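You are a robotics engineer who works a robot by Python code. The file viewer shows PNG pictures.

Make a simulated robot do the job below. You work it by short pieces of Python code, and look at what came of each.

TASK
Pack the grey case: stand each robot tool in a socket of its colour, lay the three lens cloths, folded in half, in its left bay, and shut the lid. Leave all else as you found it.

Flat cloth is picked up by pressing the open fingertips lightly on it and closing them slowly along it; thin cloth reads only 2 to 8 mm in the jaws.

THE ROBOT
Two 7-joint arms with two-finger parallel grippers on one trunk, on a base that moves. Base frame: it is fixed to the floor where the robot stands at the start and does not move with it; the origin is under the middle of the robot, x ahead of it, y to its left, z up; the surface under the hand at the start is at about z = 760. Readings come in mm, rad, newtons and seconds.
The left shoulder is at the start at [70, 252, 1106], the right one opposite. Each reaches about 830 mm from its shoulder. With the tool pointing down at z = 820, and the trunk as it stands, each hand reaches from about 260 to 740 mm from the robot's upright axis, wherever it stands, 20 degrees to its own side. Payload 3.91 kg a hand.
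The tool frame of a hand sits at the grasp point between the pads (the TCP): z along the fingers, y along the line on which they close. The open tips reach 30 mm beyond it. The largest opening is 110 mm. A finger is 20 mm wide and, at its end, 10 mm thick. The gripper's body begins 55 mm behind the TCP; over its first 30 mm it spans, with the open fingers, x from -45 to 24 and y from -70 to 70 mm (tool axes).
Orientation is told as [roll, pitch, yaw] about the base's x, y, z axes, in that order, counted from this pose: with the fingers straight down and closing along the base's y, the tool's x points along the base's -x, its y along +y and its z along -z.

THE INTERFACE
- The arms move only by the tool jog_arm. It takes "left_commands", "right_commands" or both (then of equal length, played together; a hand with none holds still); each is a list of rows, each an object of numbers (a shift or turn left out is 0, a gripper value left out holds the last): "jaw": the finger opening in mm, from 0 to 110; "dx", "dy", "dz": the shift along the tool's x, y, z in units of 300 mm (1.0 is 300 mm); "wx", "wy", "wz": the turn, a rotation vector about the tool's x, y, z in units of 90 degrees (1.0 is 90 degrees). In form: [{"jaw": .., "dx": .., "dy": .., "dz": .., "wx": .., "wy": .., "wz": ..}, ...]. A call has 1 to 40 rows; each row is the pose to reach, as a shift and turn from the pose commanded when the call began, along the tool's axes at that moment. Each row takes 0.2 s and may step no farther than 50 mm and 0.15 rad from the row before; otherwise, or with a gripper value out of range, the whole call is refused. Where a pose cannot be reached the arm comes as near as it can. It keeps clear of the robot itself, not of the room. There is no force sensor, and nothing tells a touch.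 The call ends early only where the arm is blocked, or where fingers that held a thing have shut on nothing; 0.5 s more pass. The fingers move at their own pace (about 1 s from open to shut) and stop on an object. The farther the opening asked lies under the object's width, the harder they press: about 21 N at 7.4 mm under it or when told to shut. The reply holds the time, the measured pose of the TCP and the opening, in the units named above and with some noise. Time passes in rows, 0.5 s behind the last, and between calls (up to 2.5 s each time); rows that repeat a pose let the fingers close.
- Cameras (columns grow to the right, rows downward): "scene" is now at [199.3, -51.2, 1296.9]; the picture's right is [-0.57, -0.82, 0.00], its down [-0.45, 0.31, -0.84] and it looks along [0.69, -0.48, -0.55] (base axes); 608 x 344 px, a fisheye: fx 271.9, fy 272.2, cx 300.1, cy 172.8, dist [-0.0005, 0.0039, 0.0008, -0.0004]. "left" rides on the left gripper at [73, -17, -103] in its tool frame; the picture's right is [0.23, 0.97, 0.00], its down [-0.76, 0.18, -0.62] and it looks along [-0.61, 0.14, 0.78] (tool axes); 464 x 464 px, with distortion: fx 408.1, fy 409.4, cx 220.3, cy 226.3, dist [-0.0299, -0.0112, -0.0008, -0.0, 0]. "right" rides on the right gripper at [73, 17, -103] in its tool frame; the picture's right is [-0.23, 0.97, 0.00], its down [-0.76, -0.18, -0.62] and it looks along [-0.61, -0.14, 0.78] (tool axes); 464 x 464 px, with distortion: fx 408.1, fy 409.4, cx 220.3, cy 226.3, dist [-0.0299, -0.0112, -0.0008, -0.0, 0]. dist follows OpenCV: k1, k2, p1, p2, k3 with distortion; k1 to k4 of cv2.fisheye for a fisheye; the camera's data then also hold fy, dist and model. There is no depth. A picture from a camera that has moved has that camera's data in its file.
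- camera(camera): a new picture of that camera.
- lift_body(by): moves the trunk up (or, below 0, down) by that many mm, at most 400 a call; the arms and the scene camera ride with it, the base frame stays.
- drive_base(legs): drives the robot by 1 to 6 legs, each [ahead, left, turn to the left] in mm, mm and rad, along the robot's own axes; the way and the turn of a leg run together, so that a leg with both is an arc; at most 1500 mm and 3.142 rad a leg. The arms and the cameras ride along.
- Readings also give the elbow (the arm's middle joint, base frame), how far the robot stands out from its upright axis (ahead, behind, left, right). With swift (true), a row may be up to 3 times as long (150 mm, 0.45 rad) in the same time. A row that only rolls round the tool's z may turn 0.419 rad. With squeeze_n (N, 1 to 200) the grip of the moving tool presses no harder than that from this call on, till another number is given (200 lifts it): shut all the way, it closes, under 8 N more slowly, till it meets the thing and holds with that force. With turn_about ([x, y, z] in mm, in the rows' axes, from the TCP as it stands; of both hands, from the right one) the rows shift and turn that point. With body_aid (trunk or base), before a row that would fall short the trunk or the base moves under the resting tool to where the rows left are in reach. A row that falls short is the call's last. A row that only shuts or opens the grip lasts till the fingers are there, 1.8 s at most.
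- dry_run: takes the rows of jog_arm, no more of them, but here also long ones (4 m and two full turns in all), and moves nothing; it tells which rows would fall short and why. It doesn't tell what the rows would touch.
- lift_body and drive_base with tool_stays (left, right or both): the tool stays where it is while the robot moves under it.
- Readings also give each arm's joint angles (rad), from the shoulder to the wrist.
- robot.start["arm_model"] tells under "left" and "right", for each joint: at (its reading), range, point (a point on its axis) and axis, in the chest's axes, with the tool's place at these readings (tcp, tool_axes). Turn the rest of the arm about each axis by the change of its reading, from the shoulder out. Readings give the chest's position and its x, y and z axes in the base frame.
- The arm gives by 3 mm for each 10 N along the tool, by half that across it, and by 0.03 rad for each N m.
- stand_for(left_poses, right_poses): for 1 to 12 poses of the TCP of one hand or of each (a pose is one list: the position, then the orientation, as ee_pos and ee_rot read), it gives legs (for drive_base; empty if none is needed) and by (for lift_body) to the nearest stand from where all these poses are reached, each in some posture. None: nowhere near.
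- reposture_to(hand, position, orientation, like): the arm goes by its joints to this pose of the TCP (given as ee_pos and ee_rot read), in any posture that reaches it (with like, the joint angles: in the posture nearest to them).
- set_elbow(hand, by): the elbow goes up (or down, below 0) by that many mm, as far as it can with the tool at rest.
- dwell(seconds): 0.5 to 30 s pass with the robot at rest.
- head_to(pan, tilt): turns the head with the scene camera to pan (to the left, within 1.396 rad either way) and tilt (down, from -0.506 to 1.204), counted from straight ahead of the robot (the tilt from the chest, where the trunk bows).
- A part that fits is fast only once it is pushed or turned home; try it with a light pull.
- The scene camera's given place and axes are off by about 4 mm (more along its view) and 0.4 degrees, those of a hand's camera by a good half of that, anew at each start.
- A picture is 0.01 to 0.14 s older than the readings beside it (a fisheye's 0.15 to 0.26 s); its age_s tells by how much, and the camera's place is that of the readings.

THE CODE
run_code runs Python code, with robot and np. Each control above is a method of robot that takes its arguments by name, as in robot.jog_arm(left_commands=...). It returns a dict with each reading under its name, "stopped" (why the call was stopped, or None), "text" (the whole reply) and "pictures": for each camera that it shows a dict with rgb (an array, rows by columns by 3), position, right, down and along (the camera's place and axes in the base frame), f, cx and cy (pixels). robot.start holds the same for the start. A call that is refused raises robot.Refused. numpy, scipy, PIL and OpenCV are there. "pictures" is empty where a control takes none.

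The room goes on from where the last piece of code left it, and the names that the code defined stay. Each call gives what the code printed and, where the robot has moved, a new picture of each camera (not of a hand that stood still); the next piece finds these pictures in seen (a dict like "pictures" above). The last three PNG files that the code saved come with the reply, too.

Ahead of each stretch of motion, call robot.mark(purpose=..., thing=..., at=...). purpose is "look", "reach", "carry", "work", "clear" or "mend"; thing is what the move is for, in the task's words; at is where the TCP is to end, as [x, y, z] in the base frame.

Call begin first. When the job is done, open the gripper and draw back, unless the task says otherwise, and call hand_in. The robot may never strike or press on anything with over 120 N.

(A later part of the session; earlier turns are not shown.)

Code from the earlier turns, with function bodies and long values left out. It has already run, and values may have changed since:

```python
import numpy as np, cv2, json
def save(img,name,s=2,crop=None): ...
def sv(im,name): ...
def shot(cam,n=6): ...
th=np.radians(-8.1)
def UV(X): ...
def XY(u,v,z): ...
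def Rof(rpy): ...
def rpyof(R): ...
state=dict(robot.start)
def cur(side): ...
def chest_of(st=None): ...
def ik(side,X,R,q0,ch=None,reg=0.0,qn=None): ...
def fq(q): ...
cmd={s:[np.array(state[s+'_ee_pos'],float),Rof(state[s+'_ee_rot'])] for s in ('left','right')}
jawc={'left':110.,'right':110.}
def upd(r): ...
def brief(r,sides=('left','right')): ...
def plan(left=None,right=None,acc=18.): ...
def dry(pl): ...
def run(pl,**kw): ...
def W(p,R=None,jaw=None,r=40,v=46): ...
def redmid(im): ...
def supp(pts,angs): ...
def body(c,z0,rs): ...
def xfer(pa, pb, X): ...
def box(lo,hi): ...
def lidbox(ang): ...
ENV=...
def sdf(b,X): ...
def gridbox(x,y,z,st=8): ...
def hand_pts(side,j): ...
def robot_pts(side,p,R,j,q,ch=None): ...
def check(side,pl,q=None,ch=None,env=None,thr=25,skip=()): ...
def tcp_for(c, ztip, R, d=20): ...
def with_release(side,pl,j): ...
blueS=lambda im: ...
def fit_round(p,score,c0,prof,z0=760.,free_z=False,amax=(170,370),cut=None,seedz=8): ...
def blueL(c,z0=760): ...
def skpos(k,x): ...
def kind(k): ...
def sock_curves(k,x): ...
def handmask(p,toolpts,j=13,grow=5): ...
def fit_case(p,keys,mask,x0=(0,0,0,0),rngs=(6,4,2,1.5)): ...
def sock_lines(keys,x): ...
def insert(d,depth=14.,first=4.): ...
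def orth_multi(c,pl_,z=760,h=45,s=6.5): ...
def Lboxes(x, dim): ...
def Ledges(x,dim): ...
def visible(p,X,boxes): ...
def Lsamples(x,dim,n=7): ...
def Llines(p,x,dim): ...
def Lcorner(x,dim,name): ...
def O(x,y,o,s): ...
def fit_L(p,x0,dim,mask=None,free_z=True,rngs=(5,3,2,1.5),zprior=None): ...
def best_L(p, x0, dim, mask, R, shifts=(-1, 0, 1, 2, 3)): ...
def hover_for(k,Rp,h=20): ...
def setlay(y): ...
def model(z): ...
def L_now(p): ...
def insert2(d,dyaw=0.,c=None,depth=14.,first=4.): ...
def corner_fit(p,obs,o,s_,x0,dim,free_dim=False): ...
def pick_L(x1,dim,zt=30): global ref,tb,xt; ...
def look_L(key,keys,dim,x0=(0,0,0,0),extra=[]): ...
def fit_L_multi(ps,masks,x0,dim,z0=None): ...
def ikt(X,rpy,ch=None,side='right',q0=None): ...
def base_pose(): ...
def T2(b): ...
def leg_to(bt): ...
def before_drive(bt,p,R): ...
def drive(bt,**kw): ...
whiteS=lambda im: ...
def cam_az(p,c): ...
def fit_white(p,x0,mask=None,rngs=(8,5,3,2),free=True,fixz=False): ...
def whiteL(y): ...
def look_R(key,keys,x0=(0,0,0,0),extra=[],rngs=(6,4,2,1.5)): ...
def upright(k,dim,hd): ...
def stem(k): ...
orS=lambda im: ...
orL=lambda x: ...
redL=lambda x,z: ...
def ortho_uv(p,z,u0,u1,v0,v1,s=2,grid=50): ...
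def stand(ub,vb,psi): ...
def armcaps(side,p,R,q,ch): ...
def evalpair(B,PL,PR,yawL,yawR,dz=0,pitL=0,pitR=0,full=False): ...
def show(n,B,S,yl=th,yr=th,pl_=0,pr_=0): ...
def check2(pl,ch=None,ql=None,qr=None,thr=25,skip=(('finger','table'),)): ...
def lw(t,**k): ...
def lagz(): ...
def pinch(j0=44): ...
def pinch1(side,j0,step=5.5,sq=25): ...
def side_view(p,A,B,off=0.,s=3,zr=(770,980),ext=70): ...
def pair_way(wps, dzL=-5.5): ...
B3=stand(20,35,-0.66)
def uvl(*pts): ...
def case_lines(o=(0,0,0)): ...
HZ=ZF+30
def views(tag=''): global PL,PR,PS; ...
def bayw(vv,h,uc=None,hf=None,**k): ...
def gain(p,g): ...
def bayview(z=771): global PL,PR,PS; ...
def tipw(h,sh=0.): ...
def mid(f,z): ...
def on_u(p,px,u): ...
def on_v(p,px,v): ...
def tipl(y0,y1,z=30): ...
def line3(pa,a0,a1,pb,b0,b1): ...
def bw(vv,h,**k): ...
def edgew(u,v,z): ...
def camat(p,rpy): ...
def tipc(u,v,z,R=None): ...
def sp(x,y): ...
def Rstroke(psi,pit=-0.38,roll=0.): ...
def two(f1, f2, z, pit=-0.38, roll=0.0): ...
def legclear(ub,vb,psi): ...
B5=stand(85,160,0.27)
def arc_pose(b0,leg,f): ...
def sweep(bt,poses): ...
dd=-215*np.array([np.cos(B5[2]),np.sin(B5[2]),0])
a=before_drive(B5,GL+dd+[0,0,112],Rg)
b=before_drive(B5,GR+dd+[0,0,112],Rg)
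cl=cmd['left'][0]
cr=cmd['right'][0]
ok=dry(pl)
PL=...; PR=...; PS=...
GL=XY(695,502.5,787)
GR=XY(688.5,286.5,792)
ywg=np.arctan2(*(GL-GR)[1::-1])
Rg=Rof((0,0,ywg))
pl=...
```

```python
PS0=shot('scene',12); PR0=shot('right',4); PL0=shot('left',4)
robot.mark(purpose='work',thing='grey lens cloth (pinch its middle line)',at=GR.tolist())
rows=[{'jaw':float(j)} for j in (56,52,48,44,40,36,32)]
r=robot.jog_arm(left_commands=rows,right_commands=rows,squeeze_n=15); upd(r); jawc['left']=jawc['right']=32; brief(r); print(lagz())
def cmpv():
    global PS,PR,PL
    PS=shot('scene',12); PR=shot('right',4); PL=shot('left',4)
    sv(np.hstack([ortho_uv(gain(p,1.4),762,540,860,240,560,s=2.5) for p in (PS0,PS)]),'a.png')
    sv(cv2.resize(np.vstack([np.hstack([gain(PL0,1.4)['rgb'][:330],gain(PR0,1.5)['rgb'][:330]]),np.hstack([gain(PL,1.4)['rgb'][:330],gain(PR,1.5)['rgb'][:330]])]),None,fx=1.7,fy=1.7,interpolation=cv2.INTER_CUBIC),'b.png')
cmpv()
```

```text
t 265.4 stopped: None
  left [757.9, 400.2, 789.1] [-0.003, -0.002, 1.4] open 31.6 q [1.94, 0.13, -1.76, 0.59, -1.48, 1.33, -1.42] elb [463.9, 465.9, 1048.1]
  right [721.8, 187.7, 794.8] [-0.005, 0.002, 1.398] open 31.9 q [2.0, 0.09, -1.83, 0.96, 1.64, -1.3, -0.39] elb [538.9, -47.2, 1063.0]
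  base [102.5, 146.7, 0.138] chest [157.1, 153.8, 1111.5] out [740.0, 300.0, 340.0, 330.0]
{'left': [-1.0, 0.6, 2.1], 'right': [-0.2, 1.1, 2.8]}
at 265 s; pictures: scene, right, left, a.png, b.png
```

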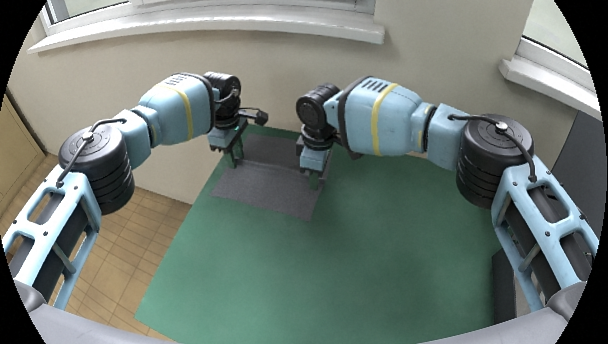

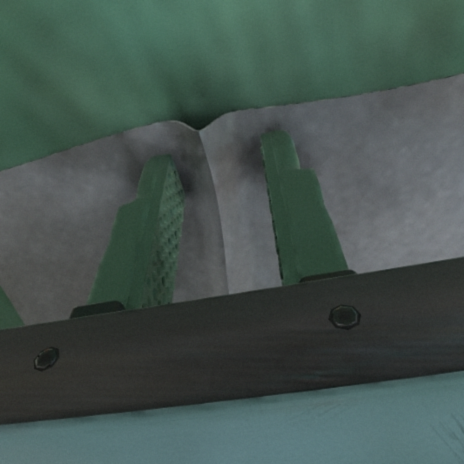

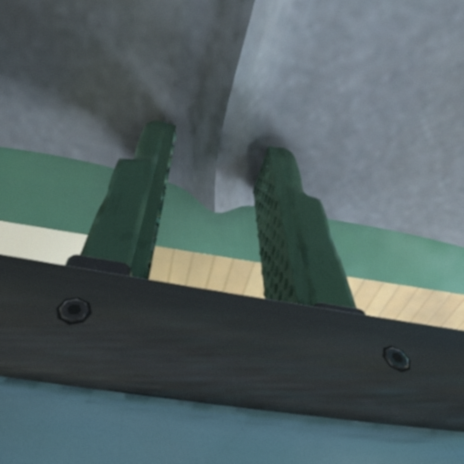

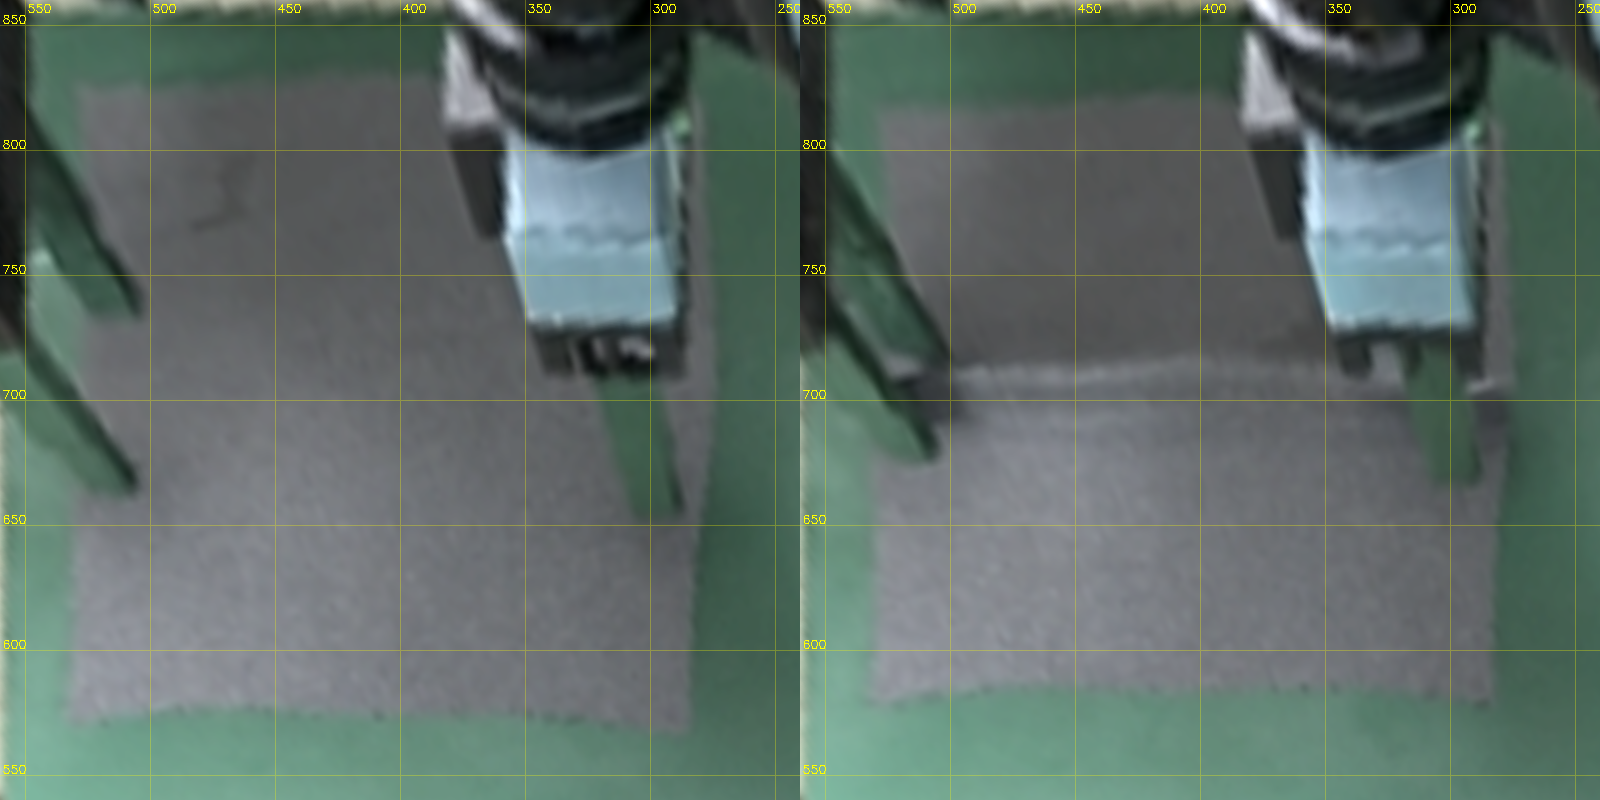

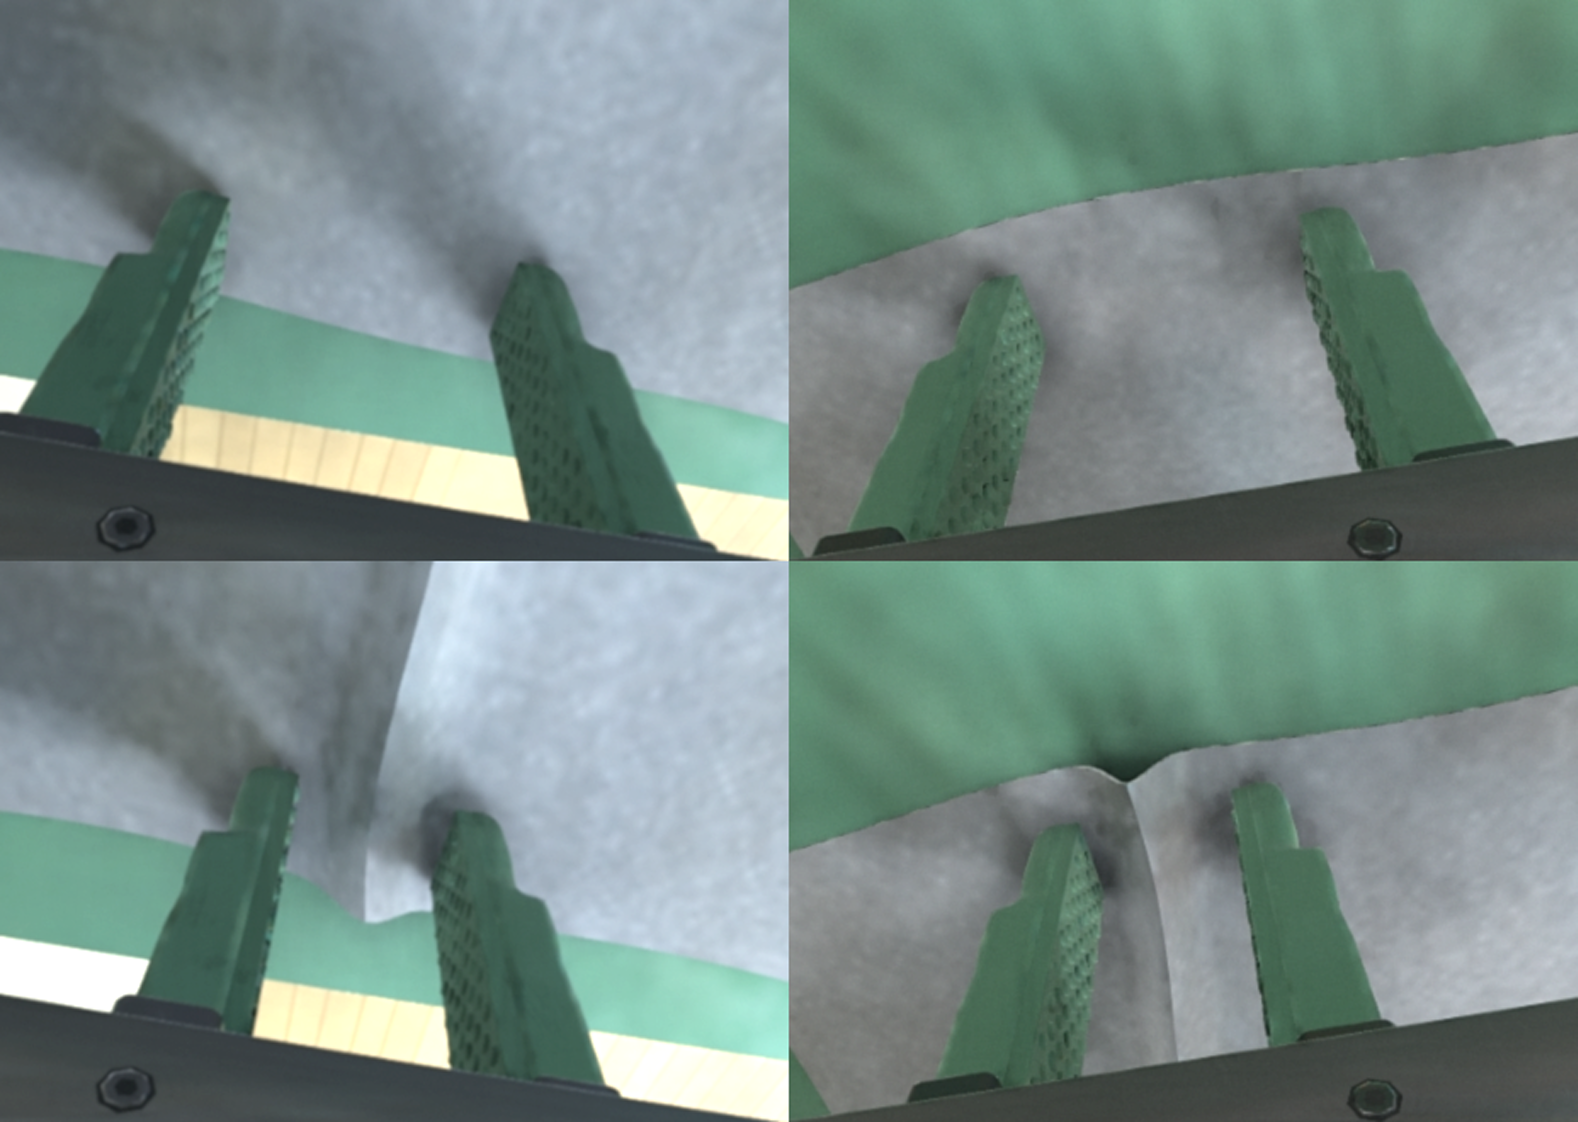

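```python
rows=[{'jaw':float(j)} for j in (26,20,14,0)]
r=robot.jog_arm(left_commands=rows,right_commands=rows,squeeze_n=20); upd(r); jawc['left']=jawc['right']=0; brief(r); print(lagz()); cmpv()
```

```text
t 272.2 stopped: None
  left [758.1, 400.0, 789.1] [-0.005, 0.0, 1.398] open 4.0 q [1.94, 0.13, -1.76, 0.59, -1.48, 1.33, -1.42] elb [463.9, 467.0, 1048.0]
  right [721.9, 187.5, 794.8] [-0.004, -0.002, 1.4] open 2.2 q [2.0, 0.09, -1.82, 0.96, 1.64, -1.3, -0.39] elb [539.0, -48.0, 1063.1]
  base [102.5, 146.7, 0.138] chest [157.2, 154.0, 1111.5] out [740.0, 300.0, 340.0, 330.0]
{'left': [-0.8, 0.4, 2.1], 'right': [-0.1, 0.9, 2.8]}
at 272 s; pictures: scene, right, left, a.png, b.png
```

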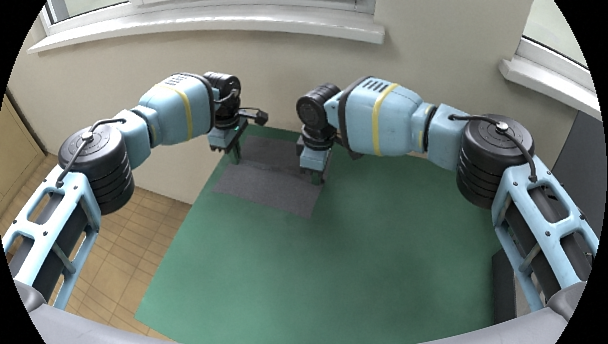

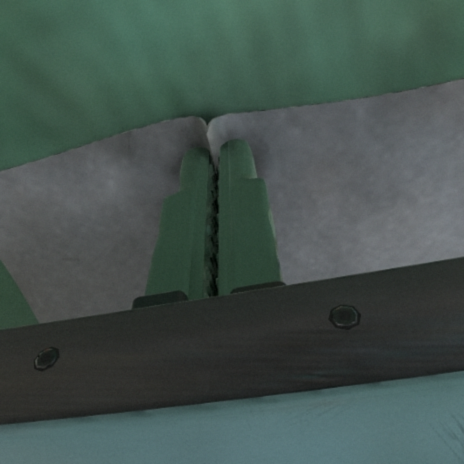

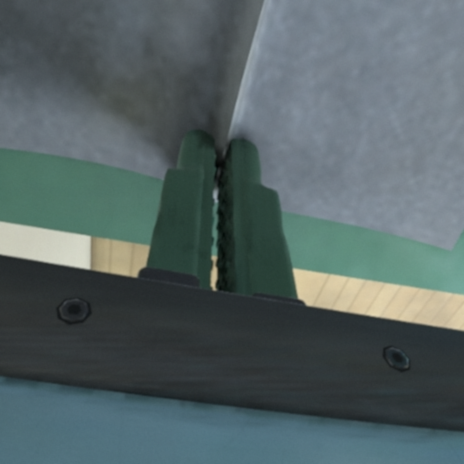

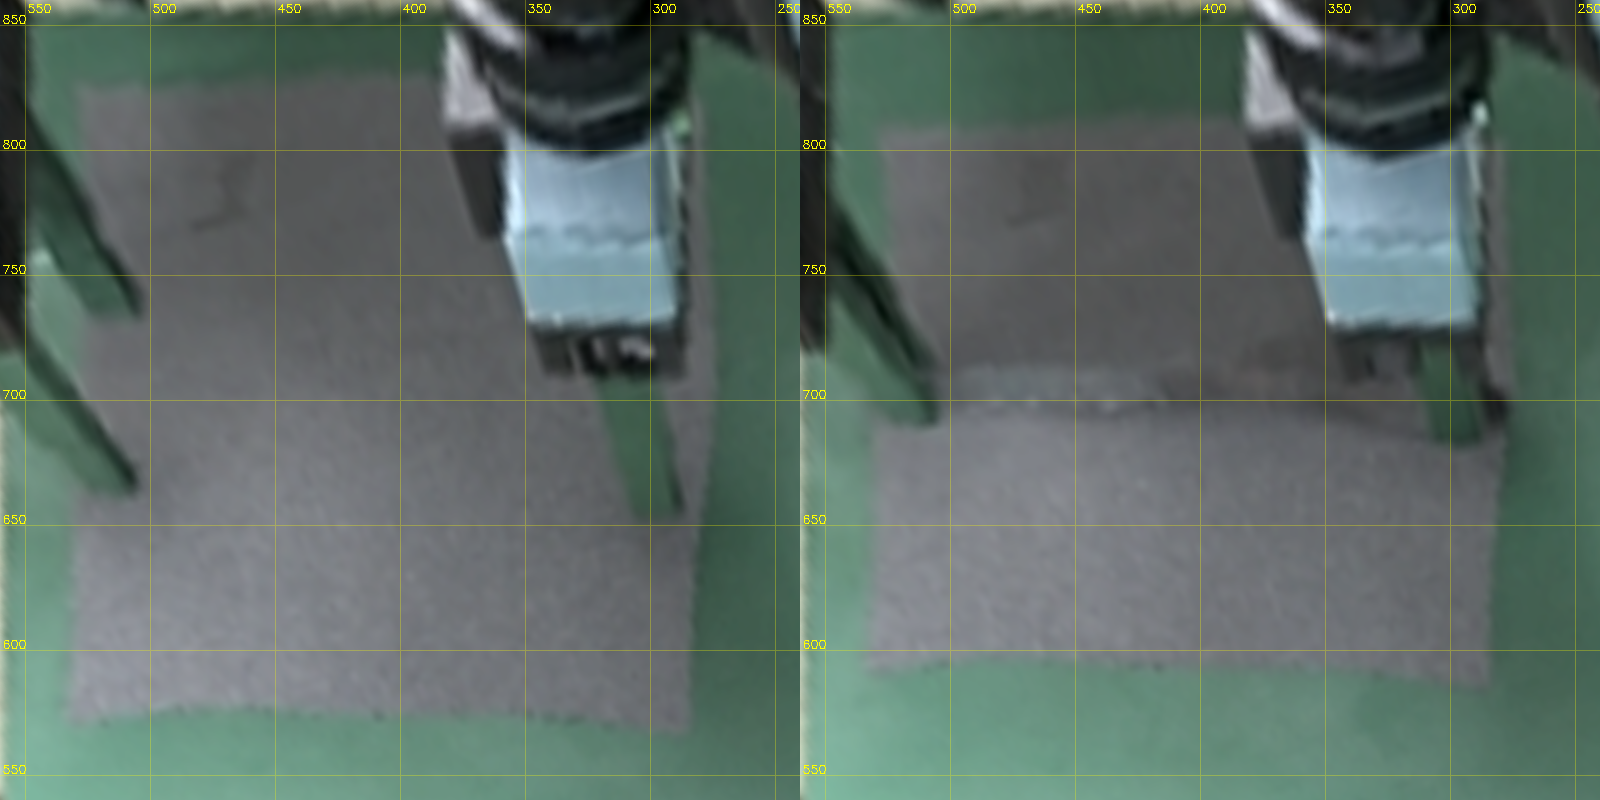

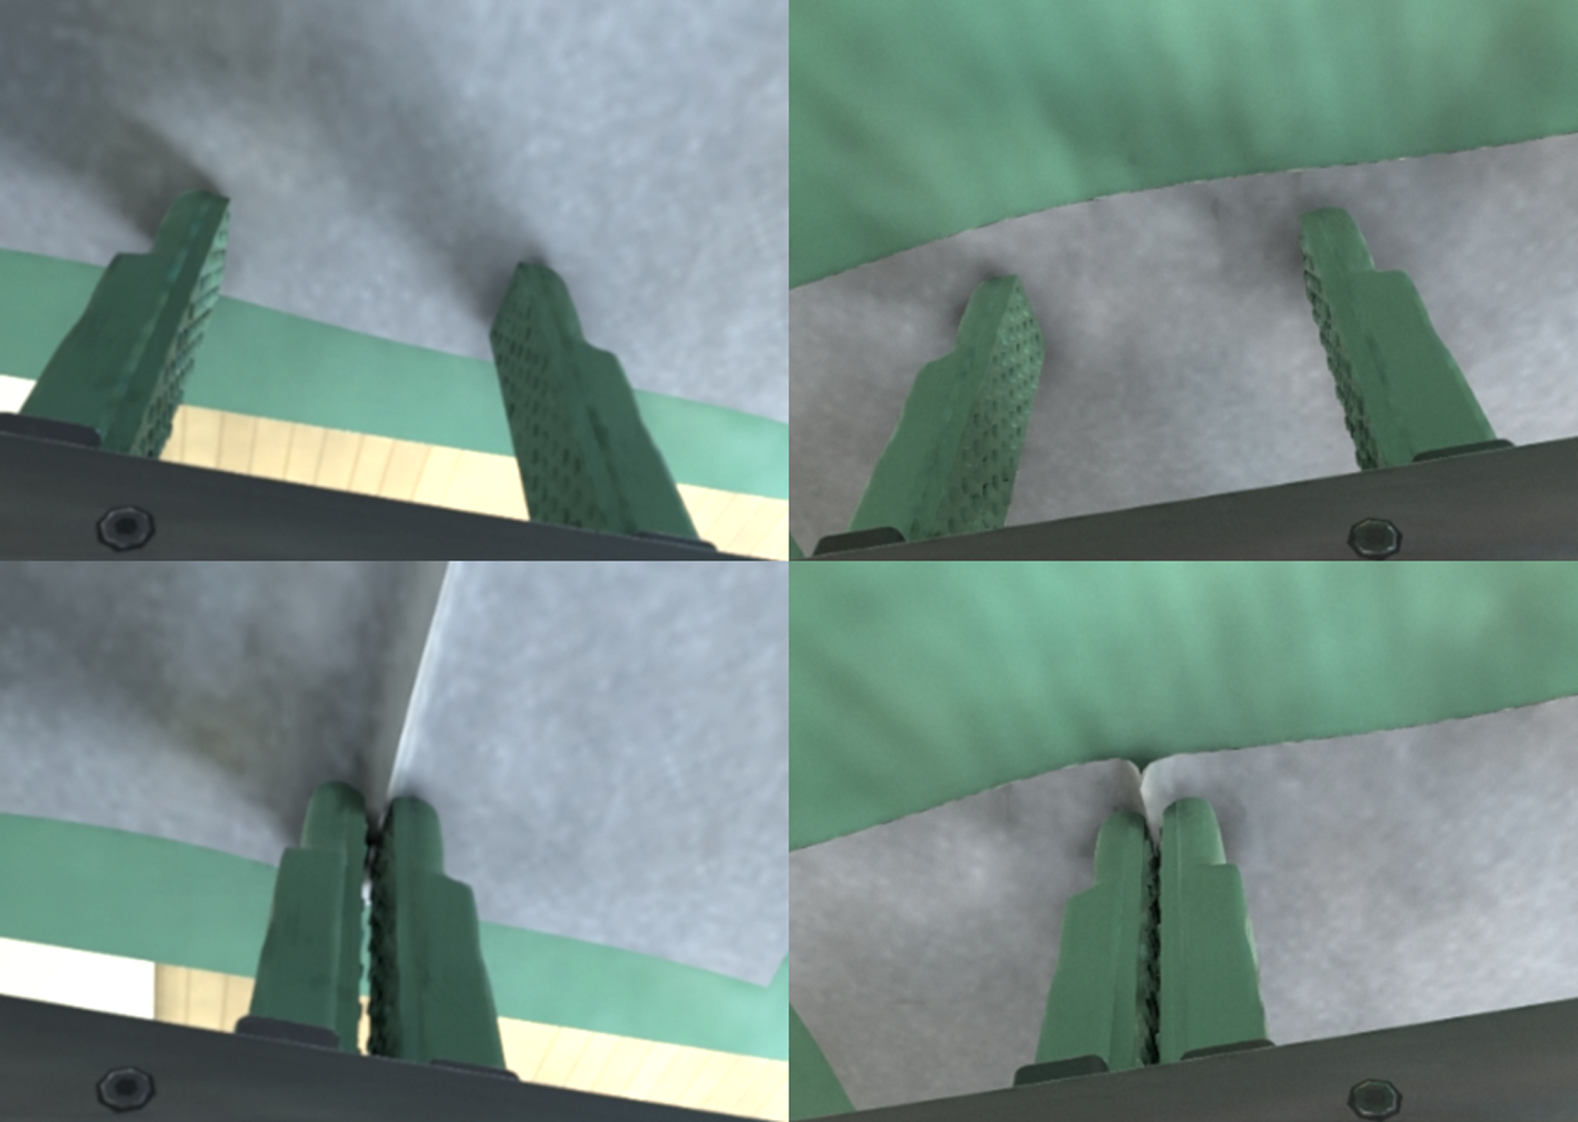

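```python
pL=cur('left')[0]; pR=cur('right')[0]; c0=(pL+pR)/2; half=np.linalg.norm((pL-pR)[:2])/2; yw0=np.arctan2(*(pL-pR)[1::-1]); print(half,yw0-th)
UC=424.
for uc in (424,405,390):
    cT,RT=before_drive(B3,XY(uc,-236,HZ+192),Rof((0,0,th))); ywT=rpyof(RT)[2]; e=np.array([np.cos(ywT),np.sin(ywT),0])
    print(uc,UV(cT),ywT-th,sweep(B3,dict(left=(cT+half*e-[0,0,5.5],RT),right=(cT-half*e,RT))))
for vv,h in ((-186,112),(-296,22)):
    print(evalpair(B3,XY(UC+half,vv,HZ+h-5.5),XY(UC-half,vv,HZ+h),th,th,full=True))
```

```text
107.78066848929821 1.5434348313981343
424 [538.  325.8 990.5] 0.9393716694115406 {'left': {'lid': -4, 'wallL': 121, 'wallF': 262, 'wallB': 121, 'sill': 122, 'wall': 162}, 'right': {'lid': 104, 'wallL': 126, 'wallF': 128, 'wallB': 201, 'sill': 261, 'wall': 287}}
405 [526.8 310.5 990.5] 0.9393716694115406 {'left': {'lid': 4, 'wallL': 121, 'wallF': 246, 'wallB': 121, 'sill': 137, 'wall': 177}, 'right': {'lid': 101, 'wallL': 126, 'wallF': 126, 'wallB': 212, 'sill': 263, 'wall': 288}}
390 [518.  298.4 990.5] 0.9393716694115406 {'left': {'lid': 14, 'wallL': 121, 'wallF': 233, 'wallB': 122, 'sill': 149, 'wall': 189}, 'right': {'lid': 99, 'wallL': 126, 'wallF': 126, 'wallB': 220, 'sill': 264, 'wall': 289}}
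L [2.13, 0.54, -1.67, 1.63, -1.53, 1.49, -1.39] [ 568.2   41.1 1118.4] R [2.07, 0.23, -1.58, 2.0, 1.55, -1.57, 1.11] [  88.3 -465.1 1102. ] gap 56 lid 40
(np.float64(0.4397108522079094), (56, 40))
L [1.97, 0.16, -1.71, 1.07, -1.6, 1.38, -1.56] [ 500.9  -65.4 1063.9] R [1.95, 0.48, -1.71, 1.92, 1.39, -1.43, 0.81] [  14.7 -501.8 1060.3] gap 60 lid 16
(np.float64(0.5574190061895886), (60, 16))
at 272 s; pictures: none, as the robot has not moved
```

```python
def sweep_f(bt,s_,p,R,b0=None):
    b0=base_pose(); leg=leg_to(bt); R1,t1=T2(b0); q=ik(s_,p,R,np.array(state[s_+'_joint angles']),chest_of())[0]; o=robot_pts(s_,p,R,20,q,chest_of()); out=[]
    for f in np.linspace(0.6,1,9):
        R2,t2=T2(arc_pose(b0,leg,f)); out.append(min((round((sdf(ENV['lid'],(X-t1)@R1@R2.T+t2)-r_).min()),k) for k,(X,r_) in o.items()))
    return out
for uc,vv in ((424,-236),(424,-200),(410,-200),(410,-170),(400,-140)):
    cT,RT=before_drive(B3,XY(uc,vv,HZ+192),Rof((0,0,th))); ywT=rpyof(RT)[2]; e=np.array([np.cos(ywT),np.sin(ywT),0])
    print(uc,vv,UV(cT),sweep_f(B3,'left',cT+half*e-[0,0,5.5],RT))
```

```text
424 -236 [538.  325.8 990.5] [(98, 'body'), (68, 'body'), (40, 'body'), (12, 'body'), (-4, 'body'), (3, 'body'), (21, 'body'), (40, 'body'), (60, 'body')]
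424 -200 [509.  347.1 990.5] [(133, 'body'), (104, 'body'), (76, 'body'), (48, 'body'), (18, 'body'), (8, 'body'), (24, 'body'), (42, 'body'), (60, 'body')]
410 -200 [500.7 335.8 990.5] [(131, 'body'), (104, 'body'), (76, 'body'), (48, 'body'), (20, 'body'), (22, 'body'), (38, 'body'), (55, 'body'), (74, 'body')]
410 -170 [476.5 353.5 990.5] [(161, 'body'), (134, 'body'), (106, 'body'), (78, 'body'), (49, 'body'), (30, 'body'), (40, 'body'), (56, 'body'), (74, 'body')]
400 -140 [446.4 363.1 990.5] [(190, 'body'), (164, 'body'), (136, 'body'), (107, 'body'), (80, 'body'), (59, 'body'), (54, 'body'), (67, 'body'), (84, 'body')]
at 272 s; pictures: none, as the robot has not moved
```

```python
cT,RT=before_drive(B3,XY(402,-168,HZ+192),Rof((0,0,th))); ywT=rpyof(RT)[2]; e=np.array([np.cos(ywT),np.sin(ywT),0])
print(sweep(B3,dict(left=(cT+half*e-[0,0,5.5],RT),right=(cT-half*e,RT))))
wps=[(mid(0,835),yw0,half,dict(r=10,v=20)),(mid(0.0,900),yw0,half,dict(r=20,v=28))]+[(mid(f,z),yw0+(ywT-yw0)*f,half,dict(r=25,v=38)) for f,z in ((0.2,940),(0.45,966),(0.72,982),(1,HZ+192))]
pl=plan(**pair_way(wps)); check2(pl); ok=dry(pl)
print([round(float(np.linalg.norm((a[0]-b[0])[:2])),1) for a,b in zip(pl['left'],pl['right'])])
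if ok:
    robot.mark(purpose='carry',thing='grey lens cloth',at=XY(UC-half,-296,HZ+22).tolist())
    r=run(pl)
    PS=shot('scene',10); PL=shot('left',3); PR=shot('right',3); save(gain(PS,1.2)['rgb'],'s.png',2)
    sv(np.hstack([cv2.resize(PL['rgb'],None,fx=1.5,fy=1.5),cv2.resize(PR['rgb'],None,fx=1.5,fy=1.5)]),'b.png')
```

```text
{'left': {'lid': 41, 'wallL': 121, 'wallF': 243, 'wallB': 129, 'sill': 179, 'wall': 219}, 'right': {'lid': 124, 'wallL': 126, 'wallF': 126, 'wallB': 253, 'sill': 269, 'wall': 292}}
left end q [2.32, 0.58, -1.65, 1.74, -1.37, 1.58, -1.33] elbow [ 403.   601.2 1166.2] margin 0.43 err 0.0 close: {}
right end q [2.46, 0.22, -1.65, 2.06, 1.9, -1.41, 1.14] elbow [ 521.9  -93.5 1219.5] margin 0.45 err 0.0 close: {}
arm gap (56, 12)
14 rows; dry: every row is in reach
[216.0, 215.7, 215.6, 215.6, 215.2, 215.2, 214.8, 214.9, 214.9, 214.8, 215.1, 214.8, 215.2, 215.6]
t 276.0 stopped: None
  left [589.8, 356.1, 984.5] [0.0, 0.003, 0.803] open 2.2 q [2.33, 0.58, -1.67, 1.74, -1.36, 1.57, -1.33] elb [402.9, 601.1, 1169.0]
  right [439.4, 202.2, 990.0] [-0.002, -0.002, 0.799] open 2.2 q [2.48, 0.22, -1.66, 2.06, 1.9, -1.39, 1.13] elb [520.0, -92.0, 1224.8]
  base [102.5, 146.7, 0.138] chest [157.6, 153.8, 1112.1] out [560.0, 300.0, 480.0, 360.0]
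at 276 s; pictures: scene, right, left, s.png, b.png
```

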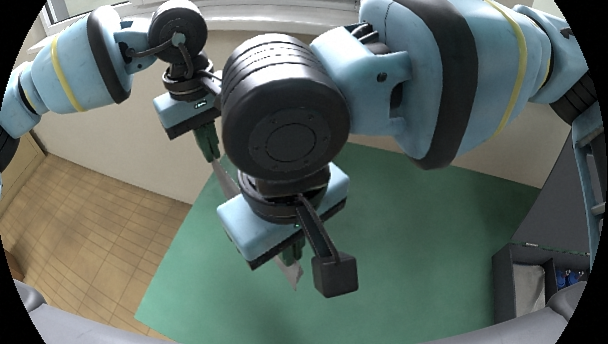

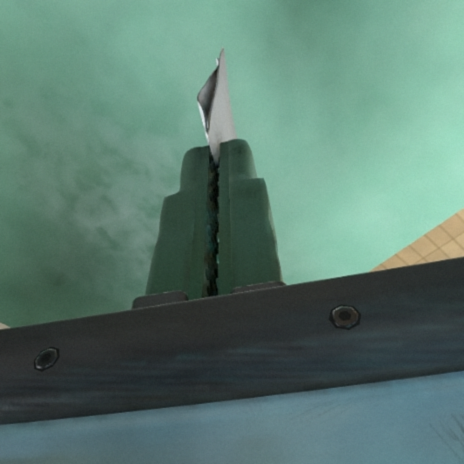

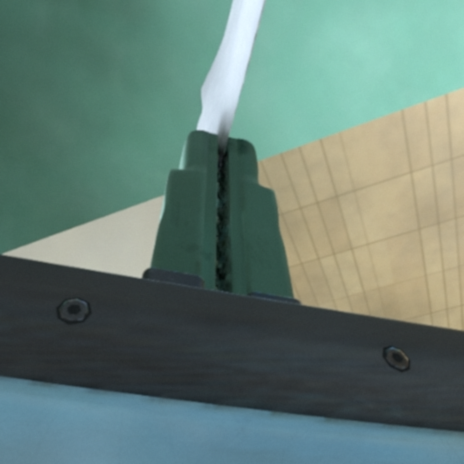

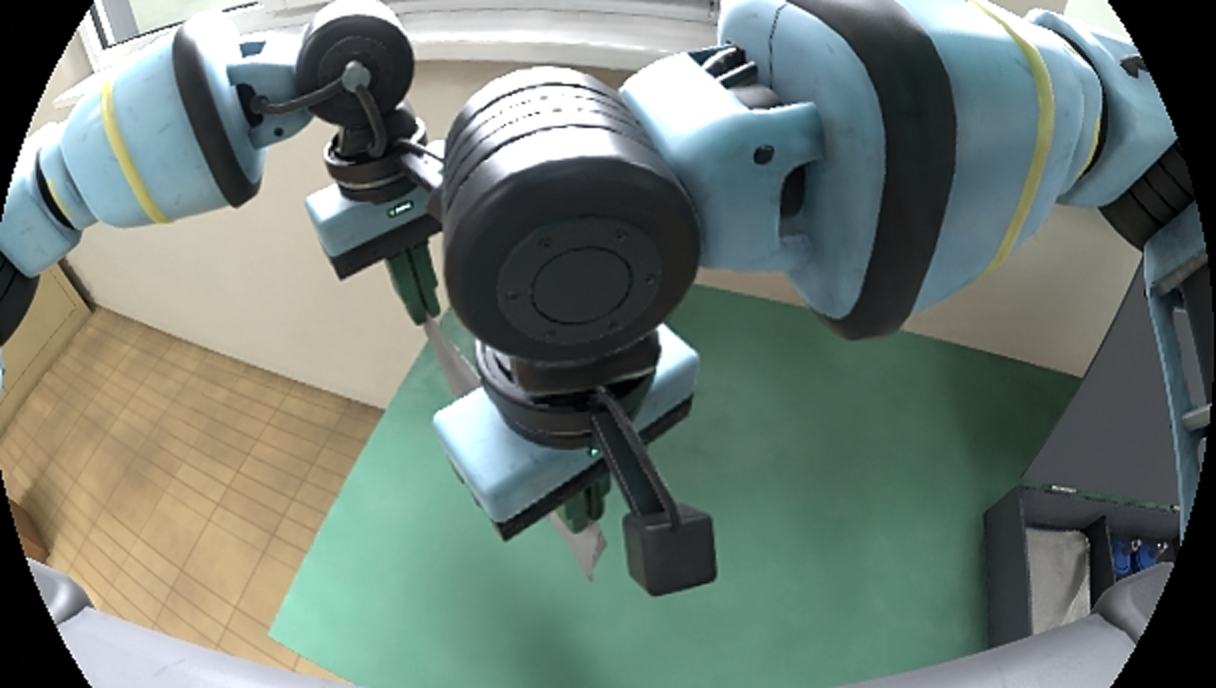

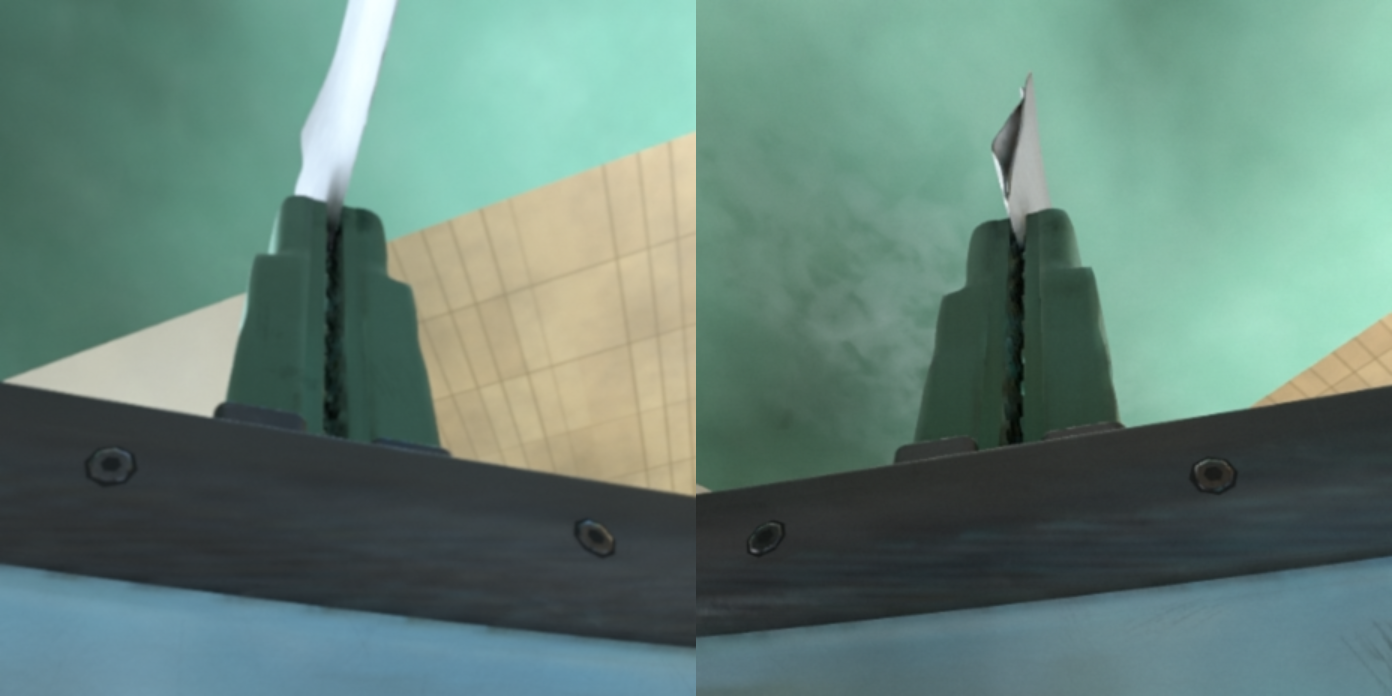

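```python
r=drive(B3); views(); print(UV(cur('left')[0]),UV(cur('right')[0]))
sv(np.hstack([ortho_uv(gain(PS,1.8),776,270,600,-360,-150,s=3),ortho_uv(gain(PR,1.3),776,270,600,-360,-150,s=3)]),'a.png')
```

```text
leg [-37.49, -138.98, -0.94]
t 279.4 stopped: None
  left [488.6, -227.1, 984.9] [-0.003, 0.0, -0.119] open 2.2 q [2.33, 0.58, -1.67, 1.75, -1.37, 1.57, -1.32] elb [570.9, 70.9, 1168.9]
  right [275.3, -200.5, 989.8] [-0.002, -0.002, -0.12] open 2.2 q [2.48, 0.22, -1.66, 2.06, 1.9, -1.39, 1.13] elb [89.9, -443.0, 1225.0]
  base [30.8, 35.3, -0.781] chest [66.3, -5.4, 1112.4] out [560.0, 300.0, 480.0, 360.0]
   left cmd-meas [3.9 1.8 0.1] [0.003, -0.0, -0.002]
   right cmd-meas [3.2 1.2 0.7] [0.002, 0.002, -0.001]
a.png origin 174 104 scale 4
[ 515.7 -156.   984.9] [ 300.8 -159.7  989.8]
at 280 s; pictures: scene, right, left, s.png, b.png, a.png
```

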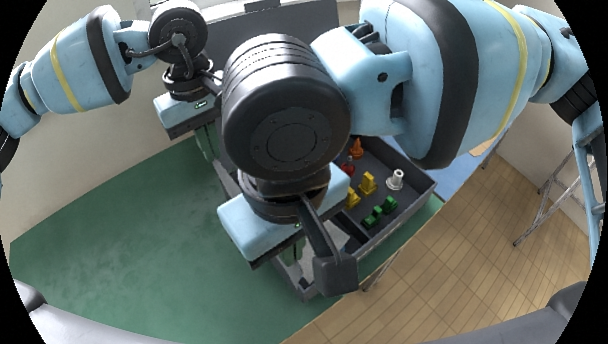

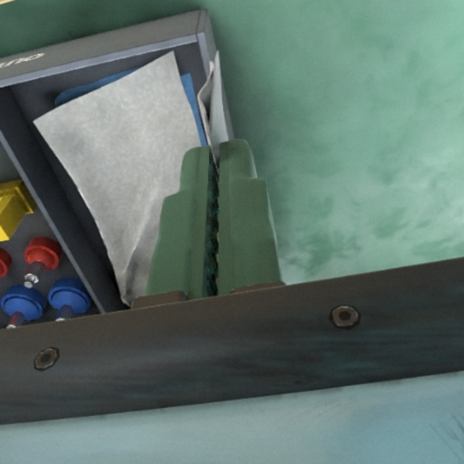

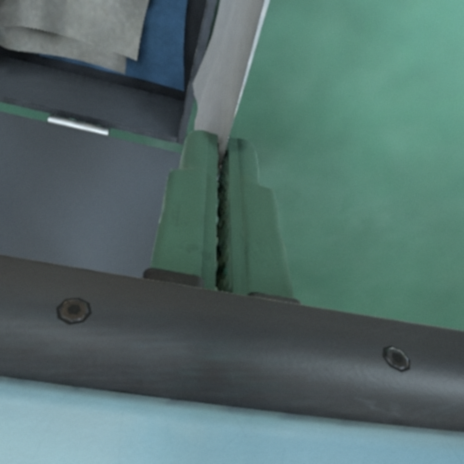

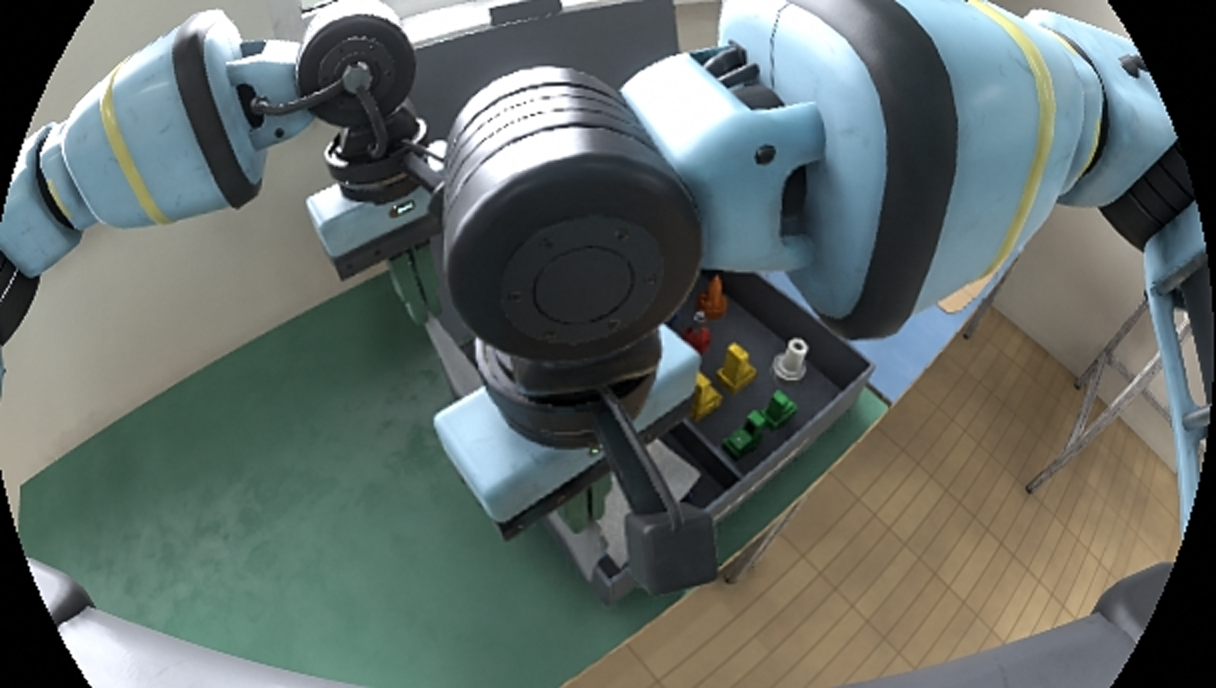

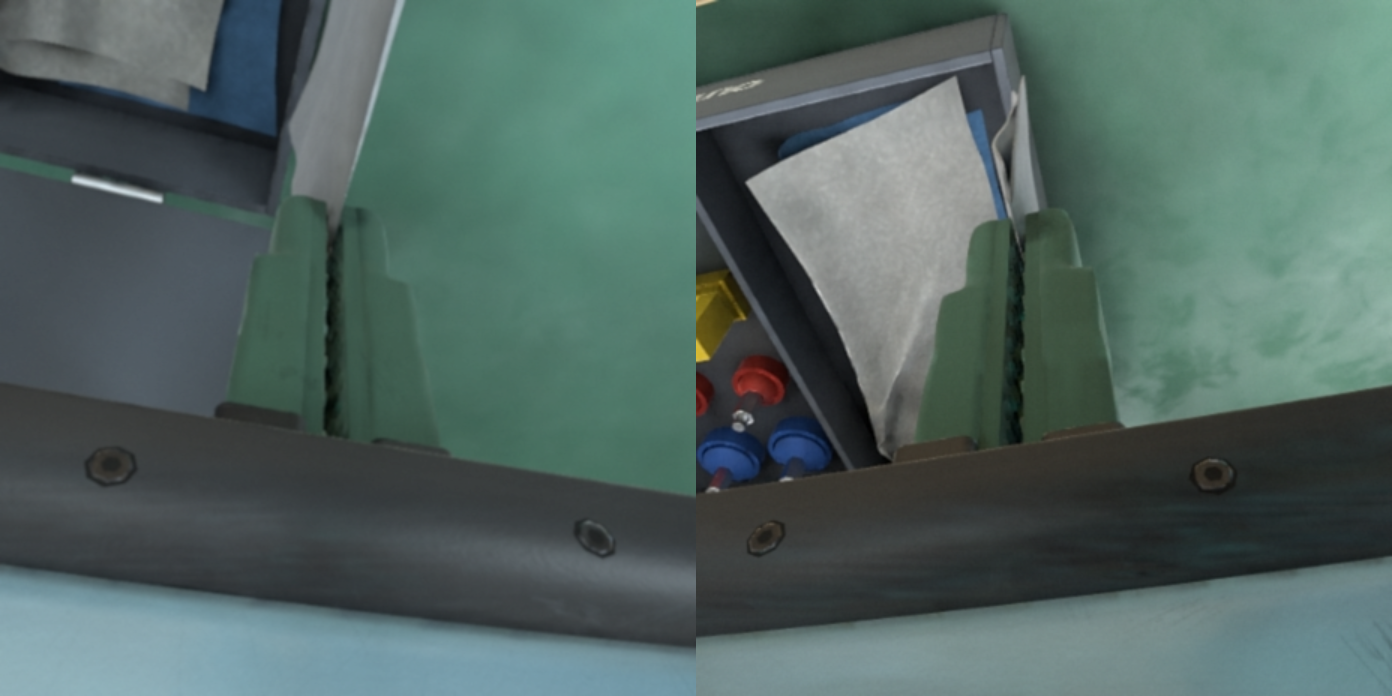

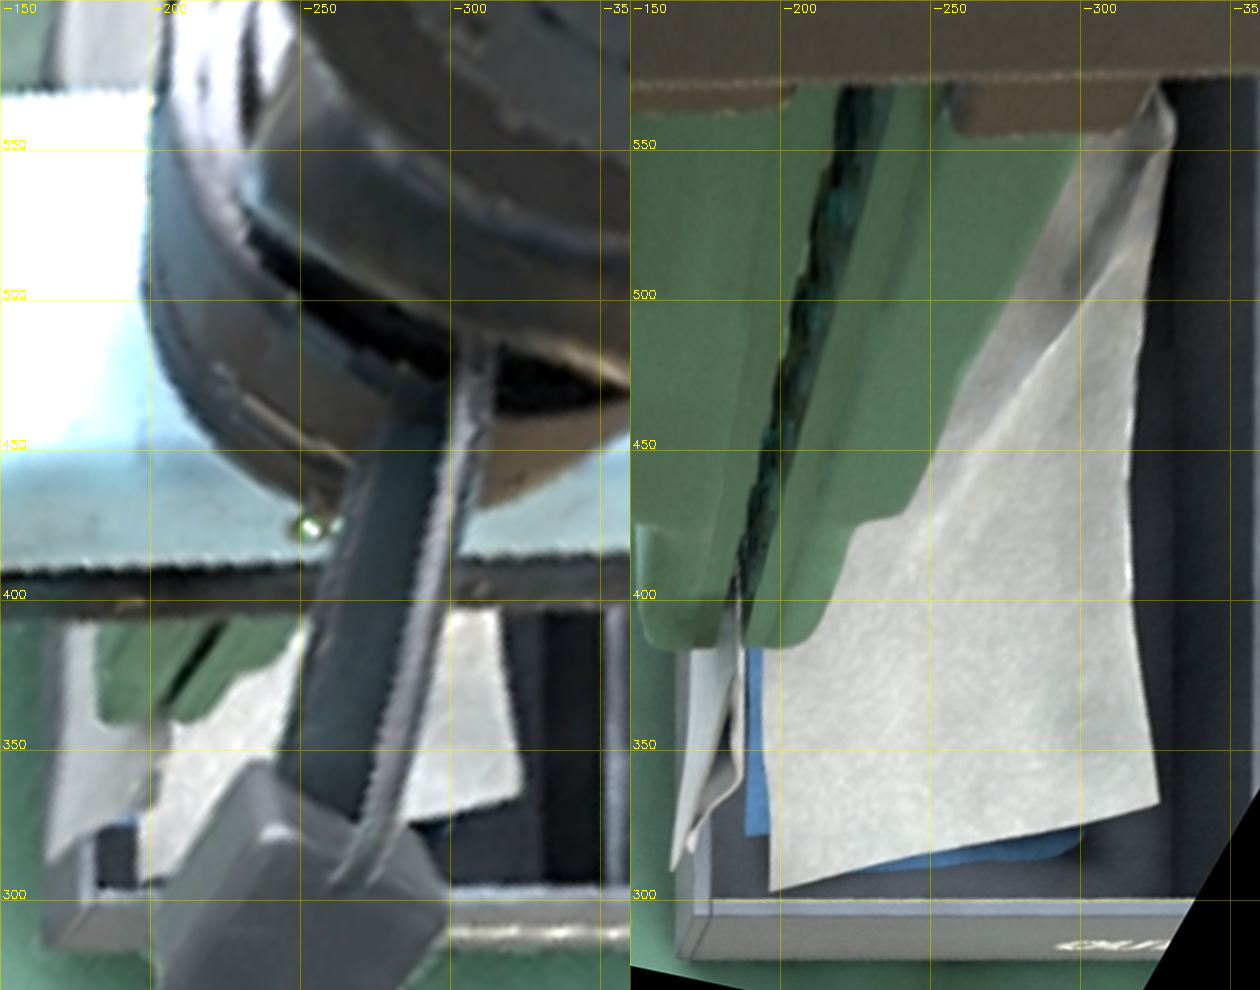

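```python
UC=425.
pl=plan(**pair_way([bayw(-200,188,r=14,v=20),bayw(-196,150,r=20,v=20),bayw(-186,120,v=14)]))
print(len(pl['left'])); check2(pl,thr=30)
robot.mark(purpose='carry',thing='grey lens cloth',at=XY(UC-half,-289,HZ+23).tolist())
r=run(pl)
PL=shot('left',3); PR=shot('right',3); sv(np.hstack([cv2.resize(PL['rgb'],None,fx=1.8,fy=1.8),cv2.resize(PR['rgb'],None,fx=1.8,fy=1.8)]),'b.png')
```

```text
7
left end q [2.21, 0.5, -1.73, 1.61, -1.47, 1.46, -1.4] elbow [ 566.4   40.9 1133.8] margin 0.44 err 0.0 close: {}
right end q [2.35, 0.24, -1.8, 2.03, 1.73, -1.31, 1.11] elbow [  94.  -457.4 1182.7] margin 0.46 err 0.0 close: {}
arm gap (56, 0)
t 281.5 stopped: None
  left [500.6, -258.8, 912.3] [-0.005, -0.002, -0.14] open 2.2 q [2.21, 0.5, -1.74, 1.62, -1.47, 1.45, -1.4] elb [567.0, 42.0, 1134.1]
  right [288.0, -228.2, 918.5] [0.0, -0.004, -0.141] open 2.2 q [2.36, 0.23, -1.8, 2.04, 1.74, -1.31, 1.11] elb [94.0, -457.2, 1183.0]
  base [30.7, 35.2, -0.781] chest [66.4, -5.1, 1111.5] out [590.0, 300.0, 460.0, 370.0]
at 282 s; pictures: scene, right, left, b.png
```

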